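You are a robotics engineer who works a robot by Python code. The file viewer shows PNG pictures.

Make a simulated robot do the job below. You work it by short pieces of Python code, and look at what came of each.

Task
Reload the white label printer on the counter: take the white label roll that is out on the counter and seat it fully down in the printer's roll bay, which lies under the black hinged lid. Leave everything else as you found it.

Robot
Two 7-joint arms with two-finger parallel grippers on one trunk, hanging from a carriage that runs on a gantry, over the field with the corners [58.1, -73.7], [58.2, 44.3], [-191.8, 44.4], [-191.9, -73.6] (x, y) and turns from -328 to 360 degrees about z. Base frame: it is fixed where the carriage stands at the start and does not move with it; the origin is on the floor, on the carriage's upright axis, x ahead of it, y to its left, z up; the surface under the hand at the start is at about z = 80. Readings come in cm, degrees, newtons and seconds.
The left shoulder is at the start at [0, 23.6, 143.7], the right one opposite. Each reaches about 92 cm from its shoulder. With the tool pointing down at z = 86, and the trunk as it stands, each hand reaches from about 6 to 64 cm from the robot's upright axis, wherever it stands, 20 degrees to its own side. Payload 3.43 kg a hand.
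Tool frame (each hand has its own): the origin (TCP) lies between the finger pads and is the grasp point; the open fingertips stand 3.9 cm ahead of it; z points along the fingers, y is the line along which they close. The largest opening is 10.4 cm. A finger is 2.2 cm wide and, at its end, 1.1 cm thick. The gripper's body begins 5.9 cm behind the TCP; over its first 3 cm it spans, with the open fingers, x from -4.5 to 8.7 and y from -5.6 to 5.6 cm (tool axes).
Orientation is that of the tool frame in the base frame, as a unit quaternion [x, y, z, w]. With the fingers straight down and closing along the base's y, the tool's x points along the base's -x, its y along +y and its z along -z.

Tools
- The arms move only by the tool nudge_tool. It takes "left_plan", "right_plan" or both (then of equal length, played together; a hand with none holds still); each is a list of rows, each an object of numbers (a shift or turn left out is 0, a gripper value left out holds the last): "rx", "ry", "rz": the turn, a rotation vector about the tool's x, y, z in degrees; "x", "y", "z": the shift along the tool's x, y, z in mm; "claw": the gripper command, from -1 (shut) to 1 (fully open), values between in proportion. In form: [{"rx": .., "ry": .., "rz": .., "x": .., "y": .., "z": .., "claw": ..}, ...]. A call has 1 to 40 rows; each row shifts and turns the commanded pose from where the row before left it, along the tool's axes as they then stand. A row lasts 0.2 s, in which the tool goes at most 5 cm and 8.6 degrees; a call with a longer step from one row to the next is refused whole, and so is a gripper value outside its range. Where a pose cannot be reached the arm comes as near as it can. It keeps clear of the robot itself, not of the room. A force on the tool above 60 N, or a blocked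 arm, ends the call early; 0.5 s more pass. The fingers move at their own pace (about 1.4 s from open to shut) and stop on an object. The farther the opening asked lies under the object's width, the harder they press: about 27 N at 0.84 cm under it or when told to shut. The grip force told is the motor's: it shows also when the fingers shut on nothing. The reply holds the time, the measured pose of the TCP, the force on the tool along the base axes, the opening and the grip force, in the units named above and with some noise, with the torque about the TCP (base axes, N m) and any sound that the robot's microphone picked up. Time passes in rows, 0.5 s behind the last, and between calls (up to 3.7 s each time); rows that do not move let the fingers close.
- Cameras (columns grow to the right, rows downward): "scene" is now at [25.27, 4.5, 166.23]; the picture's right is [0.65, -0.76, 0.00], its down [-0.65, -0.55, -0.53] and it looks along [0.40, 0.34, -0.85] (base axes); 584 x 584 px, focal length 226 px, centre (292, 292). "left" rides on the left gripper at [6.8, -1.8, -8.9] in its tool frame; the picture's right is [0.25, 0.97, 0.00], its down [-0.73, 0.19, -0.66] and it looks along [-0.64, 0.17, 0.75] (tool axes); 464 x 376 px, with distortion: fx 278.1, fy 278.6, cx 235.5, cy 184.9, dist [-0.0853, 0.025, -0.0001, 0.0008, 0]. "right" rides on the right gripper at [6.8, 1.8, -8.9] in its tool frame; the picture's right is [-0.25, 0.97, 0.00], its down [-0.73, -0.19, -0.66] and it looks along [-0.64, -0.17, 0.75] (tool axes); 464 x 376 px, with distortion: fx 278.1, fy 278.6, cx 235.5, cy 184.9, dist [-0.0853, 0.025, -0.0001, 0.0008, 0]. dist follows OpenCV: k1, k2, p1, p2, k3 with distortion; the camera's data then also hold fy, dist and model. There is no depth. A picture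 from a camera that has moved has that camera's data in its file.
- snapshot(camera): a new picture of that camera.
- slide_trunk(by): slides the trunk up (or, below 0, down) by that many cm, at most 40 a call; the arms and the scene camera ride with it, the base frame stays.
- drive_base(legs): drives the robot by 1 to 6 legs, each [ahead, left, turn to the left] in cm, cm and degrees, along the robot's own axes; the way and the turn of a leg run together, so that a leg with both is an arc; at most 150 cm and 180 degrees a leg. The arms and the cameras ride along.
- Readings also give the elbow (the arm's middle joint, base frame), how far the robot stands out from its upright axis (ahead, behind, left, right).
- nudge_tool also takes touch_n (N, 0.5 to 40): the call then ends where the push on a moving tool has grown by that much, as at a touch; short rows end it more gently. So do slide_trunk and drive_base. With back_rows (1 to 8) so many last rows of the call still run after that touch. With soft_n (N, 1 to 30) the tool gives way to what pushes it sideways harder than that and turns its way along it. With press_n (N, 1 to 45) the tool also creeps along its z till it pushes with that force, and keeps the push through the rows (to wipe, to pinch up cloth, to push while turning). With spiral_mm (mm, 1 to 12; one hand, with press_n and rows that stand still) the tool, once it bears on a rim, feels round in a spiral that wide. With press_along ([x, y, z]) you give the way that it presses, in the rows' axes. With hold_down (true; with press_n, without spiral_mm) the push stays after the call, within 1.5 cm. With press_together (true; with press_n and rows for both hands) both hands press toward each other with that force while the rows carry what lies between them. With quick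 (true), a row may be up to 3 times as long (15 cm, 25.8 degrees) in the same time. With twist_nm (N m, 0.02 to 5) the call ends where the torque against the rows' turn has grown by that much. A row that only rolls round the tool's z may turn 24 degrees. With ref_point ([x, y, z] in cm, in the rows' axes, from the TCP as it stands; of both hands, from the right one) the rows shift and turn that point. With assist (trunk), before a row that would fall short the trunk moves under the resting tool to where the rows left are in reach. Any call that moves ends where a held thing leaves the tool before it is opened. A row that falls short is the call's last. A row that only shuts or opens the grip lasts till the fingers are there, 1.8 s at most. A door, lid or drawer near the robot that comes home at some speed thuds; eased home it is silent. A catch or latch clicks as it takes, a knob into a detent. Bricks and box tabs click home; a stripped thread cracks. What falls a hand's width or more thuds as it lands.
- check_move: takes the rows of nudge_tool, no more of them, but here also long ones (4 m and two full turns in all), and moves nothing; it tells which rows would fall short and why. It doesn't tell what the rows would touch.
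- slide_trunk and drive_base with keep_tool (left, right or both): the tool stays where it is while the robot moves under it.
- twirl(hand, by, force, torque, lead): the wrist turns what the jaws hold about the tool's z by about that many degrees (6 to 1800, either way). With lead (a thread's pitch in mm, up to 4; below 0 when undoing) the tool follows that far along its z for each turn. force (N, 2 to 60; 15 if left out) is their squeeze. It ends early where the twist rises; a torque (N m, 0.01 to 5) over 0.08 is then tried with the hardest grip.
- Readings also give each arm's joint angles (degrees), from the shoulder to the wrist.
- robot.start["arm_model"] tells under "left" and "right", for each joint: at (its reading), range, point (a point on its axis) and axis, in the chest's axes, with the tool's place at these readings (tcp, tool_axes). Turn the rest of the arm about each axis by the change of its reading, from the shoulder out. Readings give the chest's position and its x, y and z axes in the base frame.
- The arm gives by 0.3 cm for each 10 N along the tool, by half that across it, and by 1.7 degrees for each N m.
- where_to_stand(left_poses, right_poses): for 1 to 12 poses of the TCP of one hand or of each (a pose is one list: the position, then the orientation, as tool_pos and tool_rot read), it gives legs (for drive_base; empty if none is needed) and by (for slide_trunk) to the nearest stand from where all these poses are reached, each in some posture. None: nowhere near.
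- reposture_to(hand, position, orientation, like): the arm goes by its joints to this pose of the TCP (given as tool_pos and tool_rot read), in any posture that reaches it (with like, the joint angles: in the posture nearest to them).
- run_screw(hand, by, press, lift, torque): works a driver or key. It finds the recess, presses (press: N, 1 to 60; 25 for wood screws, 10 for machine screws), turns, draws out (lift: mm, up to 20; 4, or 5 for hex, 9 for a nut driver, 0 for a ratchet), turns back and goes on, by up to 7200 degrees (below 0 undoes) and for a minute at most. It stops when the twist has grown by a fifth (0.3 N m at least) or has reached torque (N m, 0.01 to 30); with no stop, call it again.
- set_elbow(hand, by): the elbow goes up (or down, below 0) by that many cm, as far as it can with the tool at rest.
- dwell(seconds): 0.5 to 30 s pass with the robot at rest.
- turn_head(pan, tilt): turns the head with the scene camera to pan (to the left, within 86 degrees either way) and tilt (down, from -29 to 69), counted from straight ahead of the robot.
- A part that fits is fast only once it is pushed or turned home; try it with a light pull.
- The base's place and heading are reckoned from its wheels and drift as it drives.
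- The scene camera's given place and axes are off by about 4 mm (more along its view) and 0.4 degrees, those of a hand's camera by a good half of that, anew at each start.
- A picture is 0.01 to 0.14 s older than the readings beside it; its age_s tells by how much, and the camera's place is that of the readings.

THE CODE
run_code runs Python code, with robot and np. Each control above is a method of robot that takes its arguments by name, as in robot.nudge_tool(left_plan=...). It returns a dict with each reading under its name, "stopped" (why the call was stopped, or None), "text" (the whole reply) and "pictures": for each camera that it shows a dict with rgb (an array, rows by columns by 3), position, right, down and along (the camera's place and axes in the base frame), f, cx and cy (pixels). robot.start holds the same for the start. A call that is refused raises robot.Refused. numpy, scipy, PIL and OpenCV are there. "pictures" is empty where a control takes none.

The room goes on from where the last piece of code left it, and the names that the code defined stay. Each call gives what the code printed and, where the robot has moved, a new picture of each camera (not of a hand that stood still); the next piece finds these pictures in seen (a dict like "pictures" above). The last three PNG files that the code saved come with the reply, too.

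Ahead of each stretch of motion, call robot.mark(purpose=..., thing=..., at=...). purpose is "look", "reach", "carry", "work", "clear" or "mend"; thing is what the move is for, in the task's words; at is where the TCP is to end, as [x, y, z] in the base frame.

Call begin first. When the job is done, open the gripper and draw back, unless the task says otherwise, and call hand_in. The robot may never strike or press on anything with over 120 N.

Request:
begin()

```text
The code runs in /workdir/runs/start0.
clock: 0.0
left_tool_pos: [45.72, 49.95, 105.45]
left_tool_rot: [0.001, 1.0, 0.0, 0.0]
left_force: [0.6, 0.2, 0.1]
left_wrist_torque: [-0.03, -0.02, 0.02]
left_grip_width: 10.41
left_grasp_force: 0.1
left_joint angles: [30.1, 18.0, 12.5, 81.3, 121.3, 146.2, 91.2]
left_elbow: [13.96, 31.51, 116.44]
right_tool_pos: [47.53, -1.52, 109.26]
right_tool_rot: [0.001, 1.0, 0.001, 0.0]
right_force: [-0.4, -0.4, -0.6]
right_wrist_torque: [-0.02, -0.03, 0.01]
right_grip_width: 10.42
right_grasp_force: 0.0
right_joint angles: [-24.9, 24.5, 3.0, 90.6, 105.9, 163.8, 130.8]
right_elbow: [16.01, -16.36, 116.15]
trunk travel left (down, up): [-45.0, 19.0]
robot x, y, heading: [-0.05, -0.06, -0.1]
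stands out: [54.0, 9.7, 56.7, 33.0]
chest position: [0.05, -0.01, 143.63]
chest axes: [[1.0, 0.0, 0.0], [0.0, 1.0, 0.0], [0.0, 0.0, 1.0]]
head pan, tilt: [40.5, 58.2]
at 0 s; pictures: scene, right, left
```

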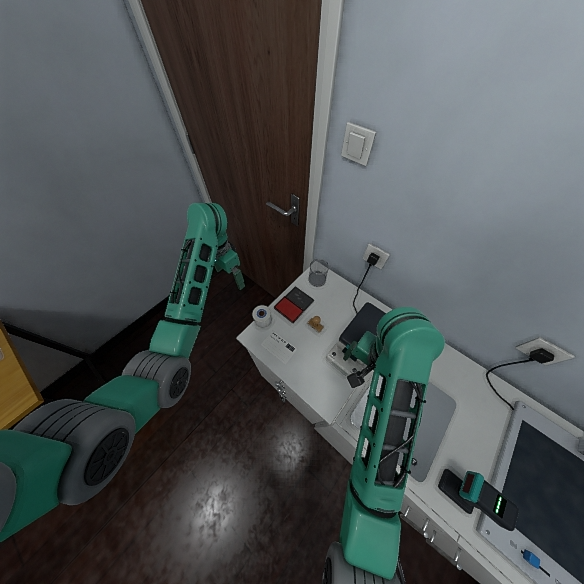

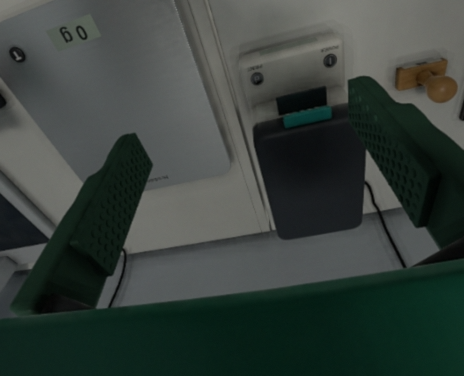

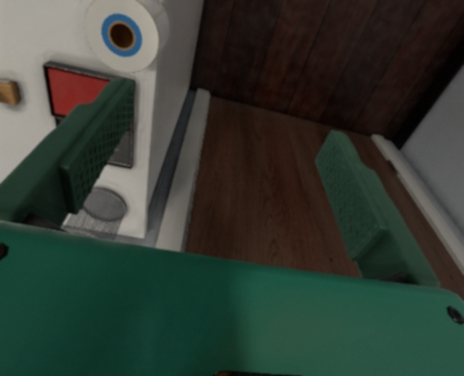

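```python
import numpy as np, cv2
from PIL import Image
S=robot.start
print(S.keys())
for k,v in S['pictures'].items():
    print(k,{a:(b if a!='rgb' else b.shape) for a,b in v.items()})
print(S['arm_model'])
def crop(p,box,s,name,gain=1.0):
    im=p['rgb'][box[1]:box[3],box[0]:box[2]]
    im=cv2.resize(im,None,fx=s,fy=s,interpolation=cv2.INTER_CUBIC)
    im=np.clip(im.astype(float)*gain,0,255).astype(np.uint8)
    Image.fromarray(im).save(name)
crop(S['pictures']['scene'],(220,230,440,450),5,'a.png',1.3)
crop(S['pictures']['right'],(200,0,464,260),4,'b.png',2)
crop(S['pictures']['left'],(0,0,232,260),4,'c.png',1.3)
```

```text
dict_keys(['stopped', 'text', 'clock', 'left_tool_pos', 'left_tool_rot', 'left_force', 'left_wrist_torque', 'left_grip_width', 'left_grasp_force', 'left_joint angles', 'left_elbow', 'right_tool_pos', 'right_tool_rot', 'right_force', 'right_wrist_torque', 'right_grip_width', 'right_grasp_force', 'right_joint angles', 'right_elbow', 'trunk travel left (down, up)', 'robot x, y, heading', 'stands out', 'chest position', 'chest axes', 'head pan, tilt', 'pictures', 'arm_model'])
scene {'position': array([ 25.27,   4.5 , 166.23]), 'right': array([ 0.6495, -0.7604,  0.    ]), 'down': array([-0.6464, -0.5522, -0.5265]), 'along': array([ 0.4003,  0.342 , -0.8502]), 'f': 226.1, 'cx': 292.0, 'cy': 292.0, 'age_s': 0.113, 'rgb': (584, 584, 3)}
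right {'position': array([ 40.84,   0.19, 118.22]), 'right': array([2.534e-01, 9.674e-01, 3.000e-04]), 'down': array([ 0.7288, -0.1911,  0.6576]), 'along': array([ 0.6361, -0.1664, -0.7534]), 'f': 278.1, 'cx': 235.5, 'cy': 184.9, 'fy': 278.6, 'dist': array([-0.0853,  0.025 , -0.0001,  0.0008,  0.    ]), 'model': 'radial', 'age_s': 0.091, 'rgb': (376, 464, 3)}
left {'position': array([ 39.02,  48.44, 114.44]), 'right': array([-2.528e-01,  9.675e-01,  9.000e-04]), 'down': array([0.7282, 0.1896, 0.6586]), 'along': array([ 0.6371,  0.1672, -0.7524]), 'f': 278.1, 'cx': 235.5, 'cy': 184.9, 'fy': 278.6, 'dist': array([-0.0853,  0.025 , -0.0001,  0.0008,  0.    ]), 'model': 'radial', 'age_s': 0.084, 'rgb': (376, 464, 3)}
{'left': {'at': [30.08, 18.02, 12.54, 81.32, 121.31, 146.15, 91.23], 'range': [[-107.0, 107.0], [-66.0, 124.0], [-26.0, 95.0], [2.0, 147.0], [-164.0, 164.0], [-164.0, 164.0], [-172.0, 172.0]], 'point': [[0.0, 23.59, 10.28], [0.0, 23.59, 0.0], [4.33, 26.1, -15.38], [14.24, 31.84, -27.39], [25.13, 38.14, -26.38], [45.69, 50.05, -16.84], [45.69, 50.05, -23.84]], 'axis': [[0.0, 0.0, 1.0], [0.5012, -0.8654, 0.0], [0.5012, -0.8654, 0.0], [0.5012, -0.8654, 0.0], [-0.803, -0.4651, -0.3726], [-0.8657, 0.0187, 0.5002], [0.0, 0.0, 1.0]], 'slides': [False, False, False, False, False, False, False], 'tcp': [45.69, 50.05, -38.29], 'tool_axes': [[-1.0, 0.0001, 0.0], [0.0001, 1.0, 0.0], [0.0, 0.0, -1.0]]}, 'right': {'at': [-24.91, 24.46, 2.98, 90.58, 105.89, 163.79, 130.8], 'range': [[-107.0, 107.0], [-66.0, 124.0], [-26.0, 95.0], [2.0, 147.0], [-164.0, 164.0], [-164.0, 164.0], [-172.0, 172.0]], 'point': [[0.0, -23.59, 10.28], [0.0, -23.59, 0.0], [6.07, -20.77, -14.72], [15.85, -16.23, -27.34], [27.1, -11.0, -24.99], [47.6, -1.48, -12.95], [47.6, -1.48, -19.95]], 'axis': [[0.0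, 0.0, -1.0], [0.4212, -0.9069, 0.0], [0.4212, -0.9069, 0.0], [0.4212, -0.9069, 0.0], [0.8006, 0.3718, 0.4699], [0.6555, 0.5659, -0.5001], [0.0001, 0.0, -1.0]], 'slides': [False, False, False, False, False, False, False], 'tcp': [47.6, -1.48, -34.4], 'tool_axes': [[-1.0, 0.0, 0.0], [0.0, 1.0, 0.0], [0.0001, 0.0, -1.0]]}}
at 0 s; pictures: a.png, b.png, c.png
```

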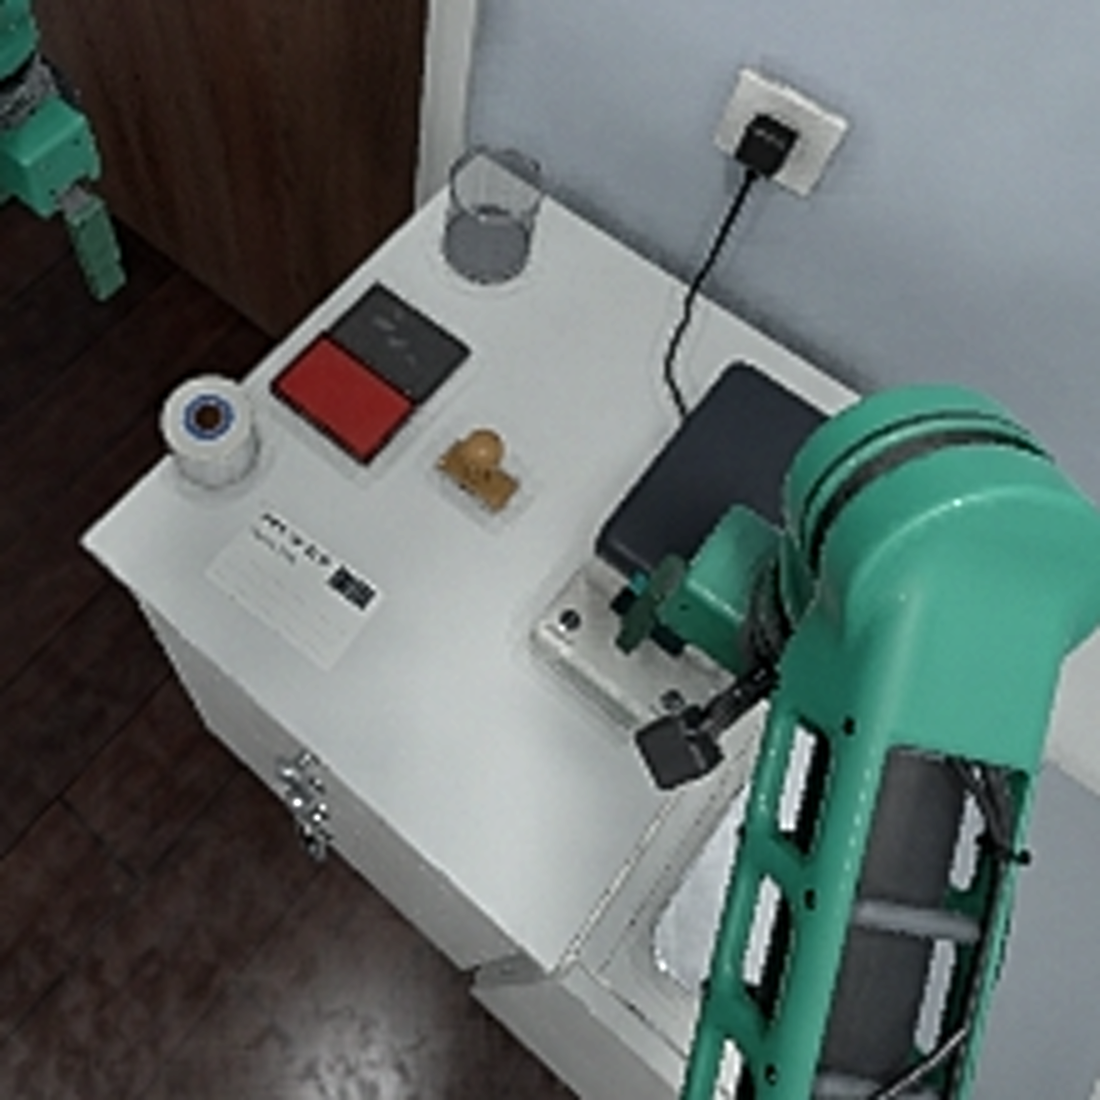

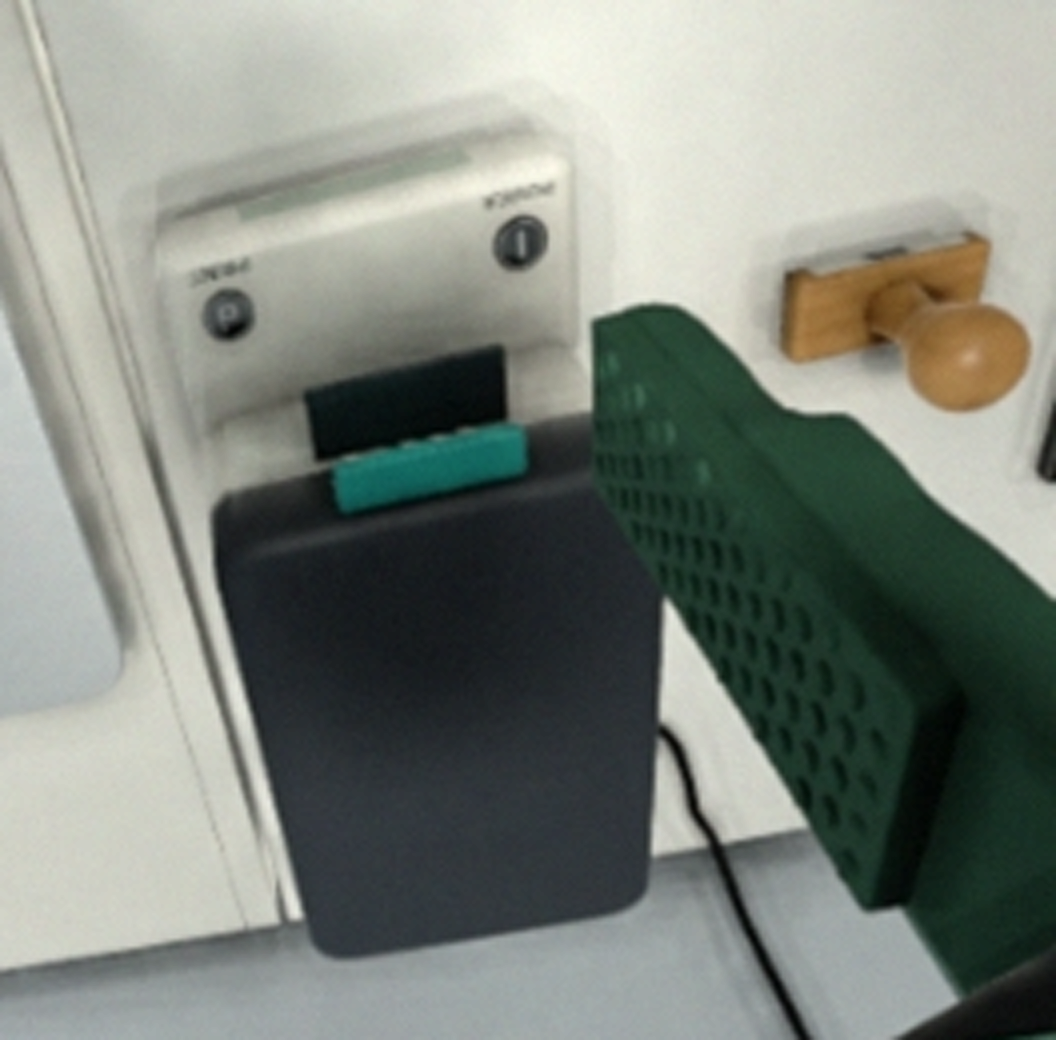

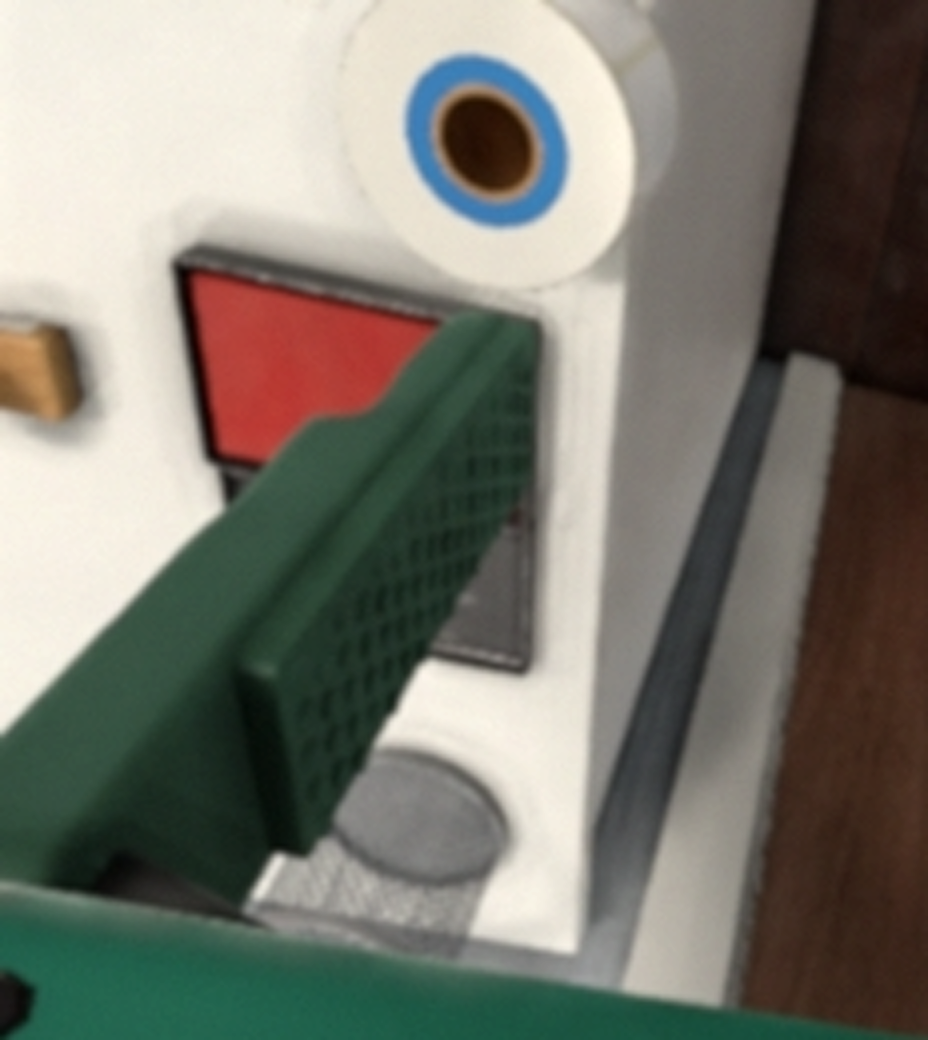

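```python
from scipy.spatial.transform import Rotation as Rot
from scipy.optimize import least_squares
def Kd(p):
    K=np.array([[p['f'],0,p['cx']],[0,p.get('fy',p['f']),p['cy']],[0,0,1.]])
    d=np.array(p.get('dist',np.zeros(5)),float)
    return K,d
def ray(p,uv):
    K,d=Kd(p)
    x,y=cv2.undistortPointsIter(np.array([[uv]],float),K,d,None,None,(3,100,1e-9)).ravel()
    r=x*np.array(p['right'])+y*np.array(p['down'])+np.array(p['along'])
    return np.array(p['position'],float),r/np.linalg.norm(r)
def proj(p,X):
    X=np.atleast_2d(np.array(X,float))-p['position']
    c=np.stack([X@p['right'],X@p['down'],X@p['along']],1)
    K,d=Kd(p)
    return cv2.projectPoints(c,np.zeros(3),np.zeros(3),K,d)[0].reshape(-1,2)
def onz(p,uv,z):
    o,r=ray(p,uv); return o+r*(z-o[2])/r[2]
def tri(*obs):
    A=np.zeros((3,3));b=np.zeros(3)
    for p,uv in obs:
        o,r=ray(p,uv);M=np.eye(3)-np.outer(r,r);A+=M;b+=M@o
    X=np.linalg.solve(A,b)
    return X.round(2),[np.round(proj(p,X)[0]-uv,1) for p,uv in obs]
def avg(cam,n=8):
    ps=[robot.snapshot(camera=cam)['pictures'][cam] for _ in range(n)]
    p=dict(ps[-1]); p['rgb']=np.mean([q['rgb'].astype(float) for q in ps],0)
    for k in ['position','right','down','along']: p[k]=np.mean([q[k] for q in ps],0)
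    return p
def crop(p,box,s,name,gain=1.0,gam=1.0,pts=None,grid=10):
    im=p['rgb'][box[1]:box[3],box[0]:box[2]].astype(np.float32)
    im=cv2.resize(im,None,fx=s,fy=s,interpolation=cv2.INTER_CUBIC)
    im=(np.clip(im*gain/255,0,1)**gam*255).astype(np.uint8).copy()
    if grid:
        for u in range((box[0]//grid+1)*grid,box[2],grid):
            x=int((u-box[0]+.5)*s); cv2.line(im,(x,0),(x,8),(255,255,0),1)
            if u%(2*grid)==0: cv2.putText(im,str(u),(x-12,20),0,.4,(255,0,0),1)
        for v in range((box[1]//grid+1)*grid,box[3],grid):
            y=int((v-box[1]+.5)*s); cv2.line(im,(0,y),(8,y),(255,255,0),1)
            if v%(2*grid)==0: cv2.putText(im,str(v),(10,y+4),0,.4,(255,0,0),1)
    if pts is not None:
        for X in proj(p,pts):
            cv2.circle(im,(int((X[0]-box[0]+.5)*s),int((X[1]-box[1]+.5)*s)),2,(255,0,255),-1)
    Image.fromarray(im).save(name)
def cp(box,s,x,y): return (box[0]+(x+.5)/s-.5, box[1]+(y+.5)/s-.5)
sc0=avg('scene');r0=avg('right');l0=avg('left')
crop(sc0,(310,290,410,390),10,'a.png',1.2,0.8)
crop(r0,(220,10,390,250),5,'b.png',2,0.7)
crop(sc0,(230,280,320,370),11,'c.png',1.2)
```

```text
at 0 s; pictures: a.png, b.png, c.png
```

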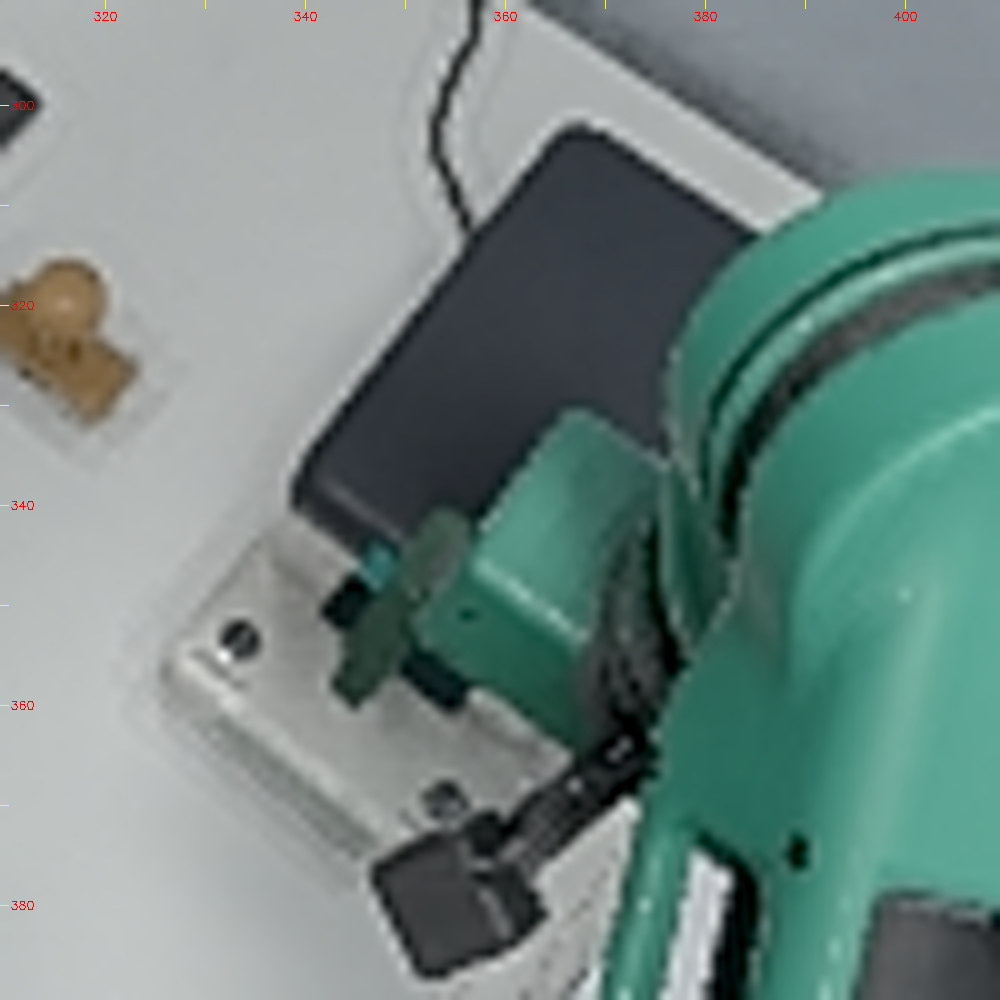

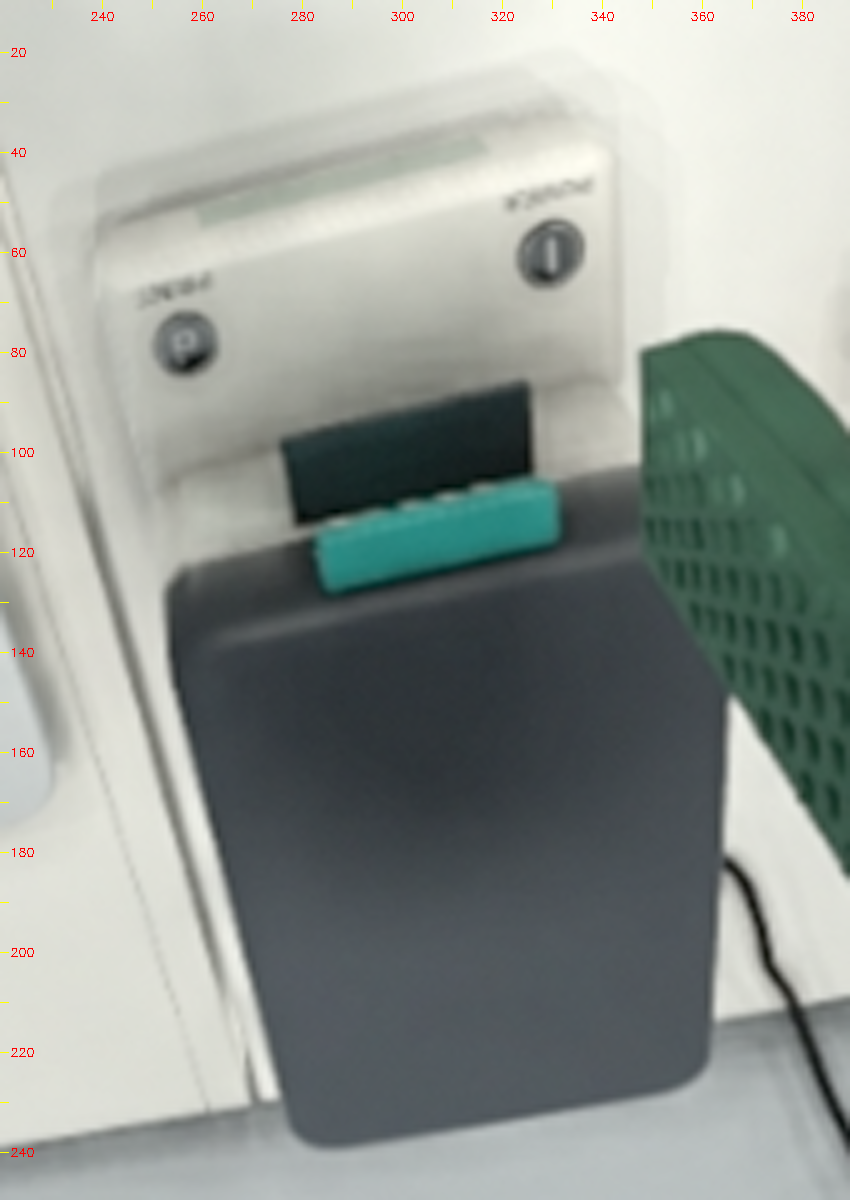

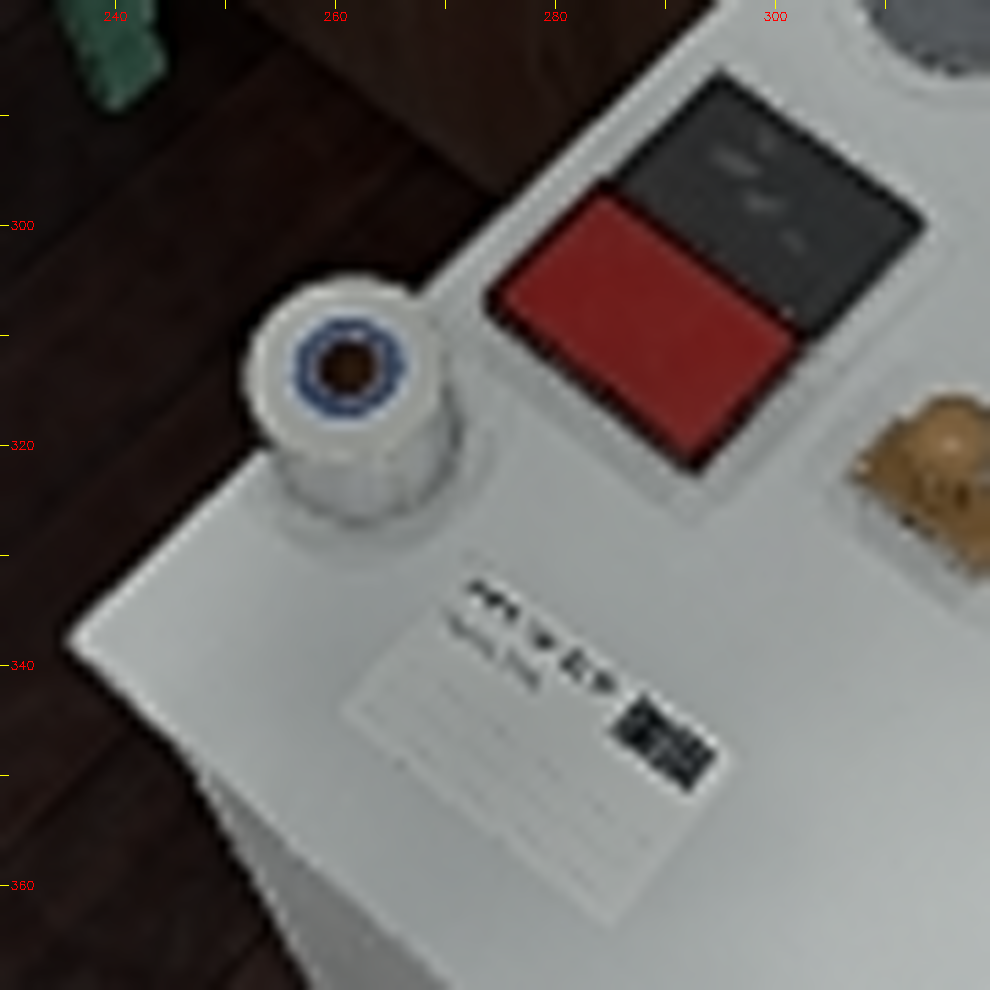

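```python
A=lambda x,y:cp((310,290),10,x,y); B=lambda x,y:cp((220,10),5,x,y); C=lambda x,y:cp((230,280),11,x,y); L=lambda x,y:cp((0,0),4,x,y)
print('power',tri((sc0,A(239,640)),(r0,B(550,254))))
print('print',tri((sc0,A(444,800)),(r0,B(186,343))))
print('lid back left',tri((sc0,A(575,122)),(r0,B(703,1078))))
print('tab left front',tri((sc0,A(358,568)),(r0,B(556,480))))
print('tab left back',tri((sc0,A(376,545)),(r0,B(560,540))))
print('slot left low',tri((sc0,A(321,612)),(r0,B(528,380))))
print('stamp knob',tri((sc0,A(68,296)),(r0,cp((200,0),4,966,356))))
print('roll top',tri((sc0,C(349,367)),(l0,L(487,142))))
print('ink corner',tri((sc0,C(697,472)),(l0,L(175,265))))
print('ink corner2',tri((sc0,C(720,70)),(l0,L(528,670))))
print('counter back left',tri((sc0,cp((220,230),5,478,155)),(l0,L(578,950))))
for n,uv in dict(frontleft=C(68,638),).items(): print(n,onz(sc0,uv,80))
print('wall', onz(r0,B(850,995),80),onz(r0,B(0,1145),80),onz(sc0,A(530,0),80),onz(sc0,A(820,195),80))
X=tri((sc0,C(349,367)),(l0,L(487,142)))[0]
for uv in [L(634,150),L(530,290),L(342,80),L(400,230),L(560,10)]:
    print(np.linalg.norm(onz(l0,uv,X[2])-X))
for uv in [C(243,375),C(350,272),C(450,365),C(345,462)]:
    print(np.linalg.norm(onz(sc0,uv,X[2])-X))
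```

```text
power (array([54.2 ,  8.92, 82.31]), [array([-0.1,  0.1]), array([0. , 0.6])])
print (array([57.67, -0.58, 72.66]), [array([ 0.1, -0. ]), array([ 0.1, -0.2])])
lid back left (array([75.39, 10.11, 91.82]), [array([-0.,  0.]), array([-0.,  0.])])
tab left front (array([56.22,  6.87, 90.12]), [array([-0.2,  0.1]), array([-0.3,  0.7])])
tab left back (array([57.06,  6.75, 91.  ]), [array([ 0.1, -0. ]), array([ 0.2, -0.4])])
slot left low (array([55.2 ,  7.07, 87.16]), [array([-0.3,  0.2]), array([-0.2,  1. ])])
stamp knob (array([59.71, 21.64, 85.65]), [array([-0.4,  0.3]), array([-0.4,  1.6])])
roll top (array([47.64, 39.59, 86.21]), [array([-0.1,  0.2]), array([-0.1,  1. ])])
ink corner (array([54.44, 28.88, 81.44]), [array([ 0.1, -0.2]), array([-0.1, -0.8])])
ink corner2 (array([68.37, 39.64, 80.95]), [array([-0.2,  0.8]), array([0.6, 2.5])])
counter back left (array([86.77, 42.05, 79.92]), [array([0. , 0.7]), array([0.7, 1.6])])
frontleft [35.04844569 42.37476567 80.        ]
wall [87.17232413 20.30360199 80.        ] [ 87.38036872 -15.61204618  80.        ] [87.55282704 15.80502276 80.        ] [87.04504684  1.16293442 80.        ]
3.4928026192362003
3.4333889407912066
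3.391476510396332
3.247135961620586
3.592114797438035
3.723170562542076
3.94500877830942
3.663598787587087
3.63327405625136
at 0 s; pictures: none, as the robot has not moved
```

```python
for z in [88,90,92]:
    print(z)
    for n,uv in dict(tabFL=B(556,480),tabFR=B(314,534),tabBL=B(560,540),tabBR=B(322,594),lidFR=B(172,660),lidBR=B(300,1150),lidBL=B(712,1082),lidL=B(728,720),lidR=B(230,880)).items():
        print('  ',n,onz(r0,uv,z).round(2))
for z in [83,84,85]:
    print(z,onz(r0,B(550,254),z).round(2),onz(r0,B(186,343),z).round(2),onz(sc0,A(239,640),z).round(2),onz(r0,B(528,380),z).round(2),onz(r0,B(281,440),z).round(2))
print(onz(r0,B(100,228),80),onz(r0,B(540,118),80))

def Rtool(p,yaw=0,roll=0):
    # p: pitch below horizontal, tool y level
    p=np.radians(p)
    z=np.array([np.cos(p),0,-np.sin(p)]);y=np.array([0,1,0.]);x=np.cross(y,z)
    return Rot.from_euler('z',yaw,degrees=True)*Rot.from_matrix(np.stack([x,y,z],1))*Rot.from_euler('z',roll,degrees=True)
def rows_from(poses,start,claws=None):
    P,R=start; out=[]
    for i,(p,r) in enumerate(poses):
        d=R.inv().apply(np.array(p)-P)*10; w=(R.inv()*r).as_rotvec(degrees=True)
        row=dict(x=float(d[0]),y=float(d[1]),z=float(d[2]),rx=float(w[0]),ry=float(w[1]),rz=float(w[2]))
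        if claws is not None and claws[i] is not None: row['claw']=float(claws[i])
        out.append(row);P,R=np.array(p,float),r
    return out
def pose(st,h): return np.array(st[h+'_tool_pos'],float),Rot.from_quat(st[h+'_tool_rot'])
st=S
poses=[([49,4.5,97],Rtool(45)),([54,4.5,92.3],Rtool(45))]
for th in [20,40,60,80,105]:
    t=np.radians(th); tab=np.array([75.5-19*np.cos(t),4.5,89.5+19*np.sin(t)]); R=Rtool(45+th/7)
    poses.append((tab-R.apply([0,0,3.2]),R))
print(robot.check_move(right_plan=rows_from(poses,pose(st,'right')))['text'])
```

```text
88
   tabFL [57.29  7.41 88.  ]
   tabFR [57.29  1.68 88.  ]
   tabBL [58.89  7.44 88.  ]
   tabBR [58.95  1.63 88.  ]
   lidFR [59.89 -2.36 88.  ]
   lidBR [80.6  -2.23 88.  ]
   lidBL [80.69 11.87 88.  ]
   lidL [65.39 11.67 88.  ]
   lidR [67.59 -2.31 88.  ]
90
   tabFL [56.2   6.94 90.  ]
   tabFR [56.2   1.58 90.  ]
   tabBL [57.7   6.96 90.  ]
   tabBR [57.75  1.53 90.  ]
   lidFR [58.63 -2.19 90.  ]
   lidBR [77.96 -2.07 90.  ]
   lidBL [78.05 11.09 90.  ]
   lidL [63.77 10.91 90.  ]
   lidR [65.82 -2.14 90.  ]
92
   tabFL [55.11  6.46 92.  ]
   tabFR [55.11  1.48 92.  ]
   tabBL [56.51  6.48 92.  ]
   tabBR [56.55  1.44 92.  ]
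   lidFR [57.37 -2.02 92.  ]
   lidBR [75.33 -1.91 92.  ]
   lidBL [75.41 10.32 92.  ]
   lidL [62.14 10.15 92.  ]
   lidR [64.05 -1.98 92.  ]
83 [53.87  8.76 83.  ] [53.87 -0.42 83.  ] [54.04  8.88 83.  ] [56.98  8.02 83.  ] [57.05  1.49 83.  ]
84 [53.5   8.51 84.  ] [53.5 -0.4 84. ] [53.69  8.83 84.  ] [56.52  7.8  84.  ] [56.59  1.45 84.  ]
85 [53.13  8.27 85.  ] [53.13 -0.38 85.  ] [53.35  8.77 85.  ] [56.07  7.58 85.  ] [56.13  1.42 85.  ]
[51.40594962 -2.01634481 80.        ] [51.48981763  9.43074686 80.        ]
right hand would fall short: row 1, 2, 3, 4, 5, 6, 7 (row 1: joint 7 at its end (1 is at the shoulder); short by 7.0 cm and 23.0 degrees; no clear posture reaches the last pose from here; with assist the robot looks for a place from which the rows are in reach)
at 0 s; pictures: scene
```

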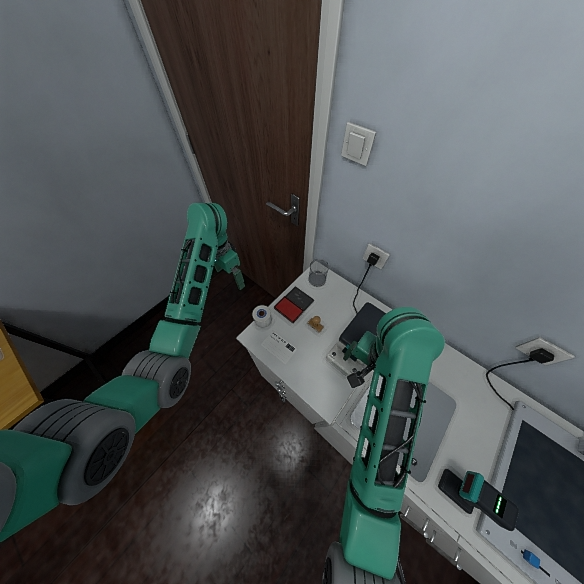

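```python
AM=S['arm_model']
def fk(h,q,full=False):
    m=AM[h]; Rm=np.eye(3); t=np.zeros(3); pts=[]
    for i in range(7):
        a=np.array(m['axis'][i]);a=a/np.linalg.norm(a);c=np.array(m['point'][i])
        pts.append(Rm@c+t)
        r=cv2.Rodrigues(a*np.radians(q[i]-m['at'][i]))[0]
        t=Rm@(c-r@c)+t; Rm=Rm@r
    P=Rm@np.array(m['tcp'])+t; R=Rm@np.array(m['tool_axes']).T
    return (P,R,pts) if full else (P,R)
def ik(h,P,R,q0,chest=(0,0,143.63),yaw=0,w=0.01):
    m=AM[h];lo,hi=np.array(m['range']).T
    Y=Rot.from_euler('z',yaw,degrees=True)
    Pc=Y.inv().apply(np.array(P,float)-chest);Rc=(Y.inv()*R).as_matrix()
    q0=np.clip(q0,lo+2.1,hi-2.1)
    def f(q):
        p,r=fk(h,q); return np.r_[p-Pc,cv2.Rodrigues(r@Rc.T)[0].ravel()*30,w*(q-q0)*0.2]
    s=least_squares(f,q0,bounds=(lo+2,hi-2))
    return s.x,np.linalg.norm(s.fun[:6])
def interp(a,b,n):
    (p0,r0_),(p1,r1_)=a,b; w=(r0_.inv()*r1_).as_rotvec()
    return [(np.array(p0)+(np.array(p1)-np.array(p0))*s, r0_*Rot.from_rotvec(w*s)) for s in np.arange(1,n+1)/n]
def track(h,q,poses,start,chest=(0,0,143.63),yaw=0,n=6,v=True):
    q=np.array(q,float);a=start;worst=0
    for b in poses:
        for P,R in interp(a,b,n):
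            q,e=ik(h,P,R,q,chest,yaw);worst=max(worst,e)
        if v: print(np.round(b[0],1),q.round(0),round(e,2))
        a=b
    return q,worst
rng=np.random.default_rng(0)
def allik(h,P,R,chest=(0,0,143.63),n=20):
    lo,hi=np.array(AM[h]['range']).T;out=[]
    for i in range(n):
        q,e=ik(h,P,R,rng.uniform(lo,hi),chest,w=0.003)
        if e<0.2: out.append(q.round(0))
    return out
for p,roll in [(45,0),(45,180),(60,0),(70,0),(60,180)]:
    print(p,roll)
    for q in allik('right',[54,4.2,92.3],Rtool(p,0,roll),n=10): print('  ',q)
```

```text
45 0
   [ -36.  -10.   64.   21.  129.   49. -136.]
45 180
   [-36.   1.  25.  59. 132.  59.  33.]
   [ -36.   -9.   73.    7.  -30.  -45. -107.]
   [-36.  -8.  52.  35. 131.  53.  39.]
   [ -36.    9.    6.   72.  -15.  -62. -116.]
   [-36.   8.   9.  71. 132.  61.  31.]
60 0
   [-33.  -1.  63.  15.  -3. -62.  58.]
   [-33.  25. -14.  80.   5. -78.  58.]
70 0
   [-31.  31. -15.  75.  15. -88.  58.]
   [-31.   8.  44.  31.  11. -78.  56.]
   [-31.   7.  57.  14.   8. -72.  55.]
   [-31.   7.  57.  13.   8. -72.  55.]
   [-31.  22.   4.  64.  15. -87.  58.]
   [ -31.    8.   60.    9.  149.   70. -164.]
60 180
   [-33.  15.   8.  68. 141.  77.  15.]
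   [-33.  -1.  52.  30. 143.  67.  21.]
   [-33.  21.  -5.  76. 141.  78.  14.]
at 0 s; pictures: none, as the robot has not moved
```

```python
qR=np.array(S['right_joint angles']);qL=np.array(S['left_joint angles'])
def Rplace(pg,sgn,tilt=0):
    # tool down, roll axis along y, lean about y by tilt (tool pointing forward)
    z=np.array([0,0,-1.]);x=np.array([0,sgn,0.]);y=np.cross(z,x)
    Rr=Rot.from_euler('y',-tilt,degrees=True)*Rot.from_matrix(np.stack([x,y,z],1))
    return Rr*(Rtool(0,0,180).inv()*Rtool(pg,0,180))
for ch in [(12,0,143.6),(15,0,135),(15,0,128)]:
    print('CHEST',ch)
    poses=[([49,4.2,97],Rtool(45,0,180)),([54,4.2,92.3],Rtool(45,0,180))]
    for th in [30,60,85,105]:
        t=np.radians(th); tab=np.array([75.5-19*np.cos(t),4.2,89.5+19*np.sin(t)]); R=Rtool(45+th/7,0,180)
        poses.append((tab-R.apply([0,0,3.2]),R))
    q,e=ik('right',*poses[0],[-36,1,25,59,132,59,33],ch)
    track('right',q,poses,poses[0],ch)
    for yaw in [-20,-45,-70]:
        Rg=Rtool(10,yaw,180); Pg=np.array([47.6,39.6,83.5])-Rg.apply([0,0,2])
        q,e=ik('left',Pg,Rg,[30,10,10,60,100,60,0],ch);print('L',yaw,q.round(0),round(e,2))
        if e<0.3:
            track('left',q,[(Pg+[0,0,15],Rg),([62,8,102],Rplace(10,-1)),([66,4.2,88],Rplace(10,-1))],(Pg,Rg),ch)
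```

```text
CHEST (12, 0, 143.6)
[49.   4.2 97. ] [-52. -21.  20.  97. 120.  81.  34.] 0.0
[54.   4.2 92.3] [-46. -13.  16.  86. 125.  70.  37.] 0.0
[ 57.    4.2 101.4] [-42. -10.  21.  92. 128.  87.  18.] 0.0
[ 64.1   4.2 108.5] [-35.   5.  23.  86. 130.  99.   2.] 0.0
[ 72.1   4.2 111.1] [-30.  21.  22.  68. 134.  99.  -2.] 0.0
[ 78.8   4.2 110.6] [-26.  34.  26.  41. 141.  89.   1.] 0.0
L -20 [ 60. -15.  10.  61. 114. -91.  84.] 0.0
[45.7 40.3 98.8] [ 60. -35.  24.  89. 110. -93. 108.] 0.0
[ 62   8 102] [ -21.    6.   42.   54.   39. -133.  158.] 0.0
[66.   4.2 88. ] [-23.  33.  14.  30.  20. -97. 144.] 0.0
L -45 [  59.    2.   30.   16.  111. -115.   84.] 0.0
[46.2 41.  98.8] [  59.  -29.   54.   50.  121. -126.  116.] 0.0
[ 62   8 102] [ -21.    1.   55.   42.   36. -127.  155.] 0.0
[66.   4.2 88. ] [-23.  31.  19.  24.  19. -95. 144.] 0.0
L -70 [  54.   40.  -13.   19.  105. -130.   85.] 1.95
CHEST (15, 0, 135)
[49.   4.2 97. ] [-56. -35.  42.  98. 115.  94.  27.] 0.0
[54.   4.2 92.3] [-49. -28.  39.  89. 121.  82.  30.] 0.0
[ 57.    4.2 101.4] [-45. -21.  42.  92. 122. 100.  10.] 0.0
[ 64.1   4.2 108.5] [-37.  -5.  46.  82. 122. 112.  -5.] 0.0
[ 72.1   4.2 111.1] [-31.  12.  45.  63. 127. 111.  -9.] 0.0
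[ 78.8   4.2 110.6] [-28.  29.  35.  51. 133. 106.  -8.] 0.0
L -20 [ 65. -31.  21.  79. 113. -99. 100.] 0.0
[45.7 40.3 98.8] [  65.  -43.   29.  104.  112. -103.  123.] 0.0
[ 62   8 102] [ -22.   -6.   65.   51.   51. -149.  170.] 0.0
[66.   4.2 88. ] [ -24.   12.   40.   39.   30. -117.  153.] 0.0
L -45 [  63.  -23.   47.   41.  118. -128.  107.] 0.0
[46.2 41.  98.8] [  63.  -40.   62.   65.  130. -137.  134.] 0.0
[ 62   8 102] [ -22.   -7.   67.   49.   50. -148.  169.] 0.0
[66.   4.2 88. ] [ -24.   11.   44.   35.   29. -116.  152.] 0.0
L -70 [  57.    4.   48.    4.  120. -149.  107.] 0.01
[46.9 41.5 98.8] [  56.  -25.   93.    4.  139. -162.  135.] 1.57
[ 62   8 102] [ -22.  -11.   81.   34.   43. -139.  163.] 0.0
[66.   4.2 88. ] [ -24.    9.   53.   25.   27. -111.  151.] 0.0
CHEST (15, 0, 128)
[49.   4.2 97. ] [-56. -35.  47. 103. 111. 104.  16.] 0.0
[54.   4.2 92.3] [-49. -30.  44.  94. 119.  93.  20.] 0.0
[ 57.    4.2 101.4] [-45. -19.  48.  94. 116. 111.   0.] 0.0
[ 64.1   4.2 108.5] [-37.  -1.  52.  79. 116. 123. -14.] 0.0
[ 72.1   4.2 111.1] [-31.  15.  53.  58. 123. 120. -16.] 0.0
[ 78.8   4.2 110.6] [-28.  34.  40.  47. 129. 114. -14.] 0.0
L -20 [  65.  -39.   27.   90.  112. -101.  110.] 0.0
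[45.7 40.3 98.8] [  65.  -49.   39.  109.  113. -105.  132.] 0.0
[ 62   8 102] [ -22.   -8.   92.   26.   51. -149.  170.] 0.0
[66.   4.2 88. ] [ -24.    6.   67.   20.   32. -120.  155.] 0.0
L -45 [  63.  -33.   54.   54.  124. -132.  120.] 0.0
[46.2 41.  98.8] [  63.  -45.   68.   72.  135. -140.  146.] 0.0
[ 62   8 102] [ -22.   -8.   92.   26.   51. -149.  170.] 0.0
[66.   4.2 88. ] [ -24.    6.   69.   18.   31. -119.  154.] 0.0
L -70 [  57.  -11.   71.    4.  133. -160.  125.] 0.01
[46.9 41.5 98.8] [  55.  -34.   93.   26.  147. -162.  149.] 3.87
[ 62   8 102] [ -22.   -8.   92.   26.   51. -149.  170.] 0.0
[66.   4.2 88. ] [ -24.    6.   70.   17.   31. -119.  154.] 0.0
at 0 s; pictures: none, as the robot has not moved
```

```python
robot.mark(purpose="reach",thing="black hinged lid of the label printer",at=[59.5,-1.5,109.3])
st=robot.drive_base(legs=[[12,0,0]])
print(st['text'])
```

```text
clock: 1.6
left_tool_pos: [58.18, 50.02, 105.46]
left_tool_rot: [0.002, 1.0, 0.0, 0.0]
left_force: [0.1, -0.2, 0.5]
left_wrist_torque: [-0.02, 0.01, 0.0]
left_grip_width: 10.41
left_grasp_force: 0.0
left_joint angles: [30.1, 18.0, 12.5, 81.3, 121.3, 146.2, 91.2]
left_elbow: [26.87, 31.95, 116.28]
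right_tool_pos: [60.13, -1.56, 109.35]
right_tool_rot: [0.001, 1.0, 0.001, 0.0]
right_force: [-0.1, 0.1, -0.9]
right_wrist_torque: [-0.02, 0.01, -0.02]
right_grip_width: 10.42
right_grasp_force: 0.0
right_joint angles: [-24.9, 24.5, 3.0, 90.6, 105.9, 163.8, 130.8]
right_elbow: [28.28, -16.16, 116.05]
trunk travel left (down, up): [-45.0, 19.0]
robot x, y, heading: [12.54, -0.16, -0.4]
stands out: [54.0, 9.7, 56.7, 33.0]
chest position: [12.49, 0.05, 143.68]
chest axes: [[1.0, -0.0016, 0.0002], [0.0016, 1.0, 0.0], [-0.0002, 0.0, 1.0]]
head pan, tilt: [40.5, 58.2]
at 2 s; pictures: scene, right, left
```

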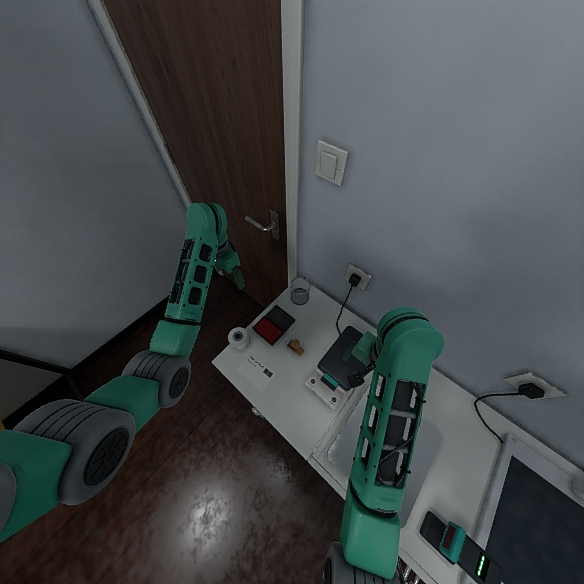

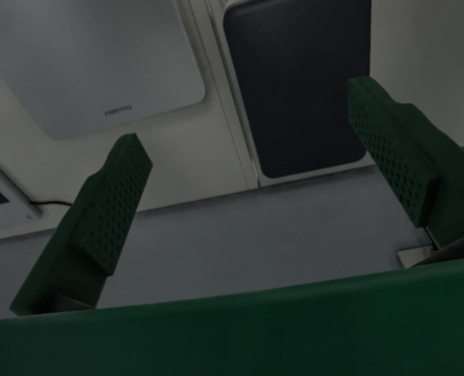

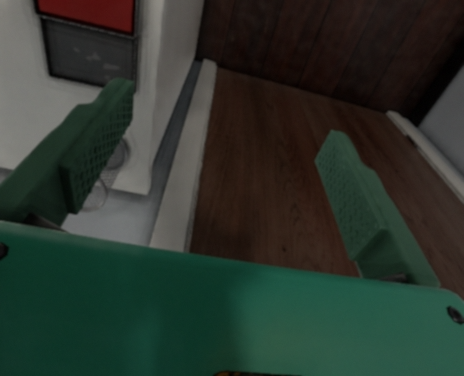

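```python
sc1=avg('scene');r1=avg('right');l1=avg('left')
print(sc1['position'],r1['position'])
crop(sc1,(290,315,390,415),10,'a.png',1.2,0.8)
crop(r1,(200,0,400,200),5,'b.png',2,0.6)
crop(sc1,(205,295,315,405),9,'c.png',1.2)
```

```text
[ 37.7    4.46 166.24] [ 53.31   0.27 118.06]
at 2 s; pictures: a.png, b.png, c.png
```

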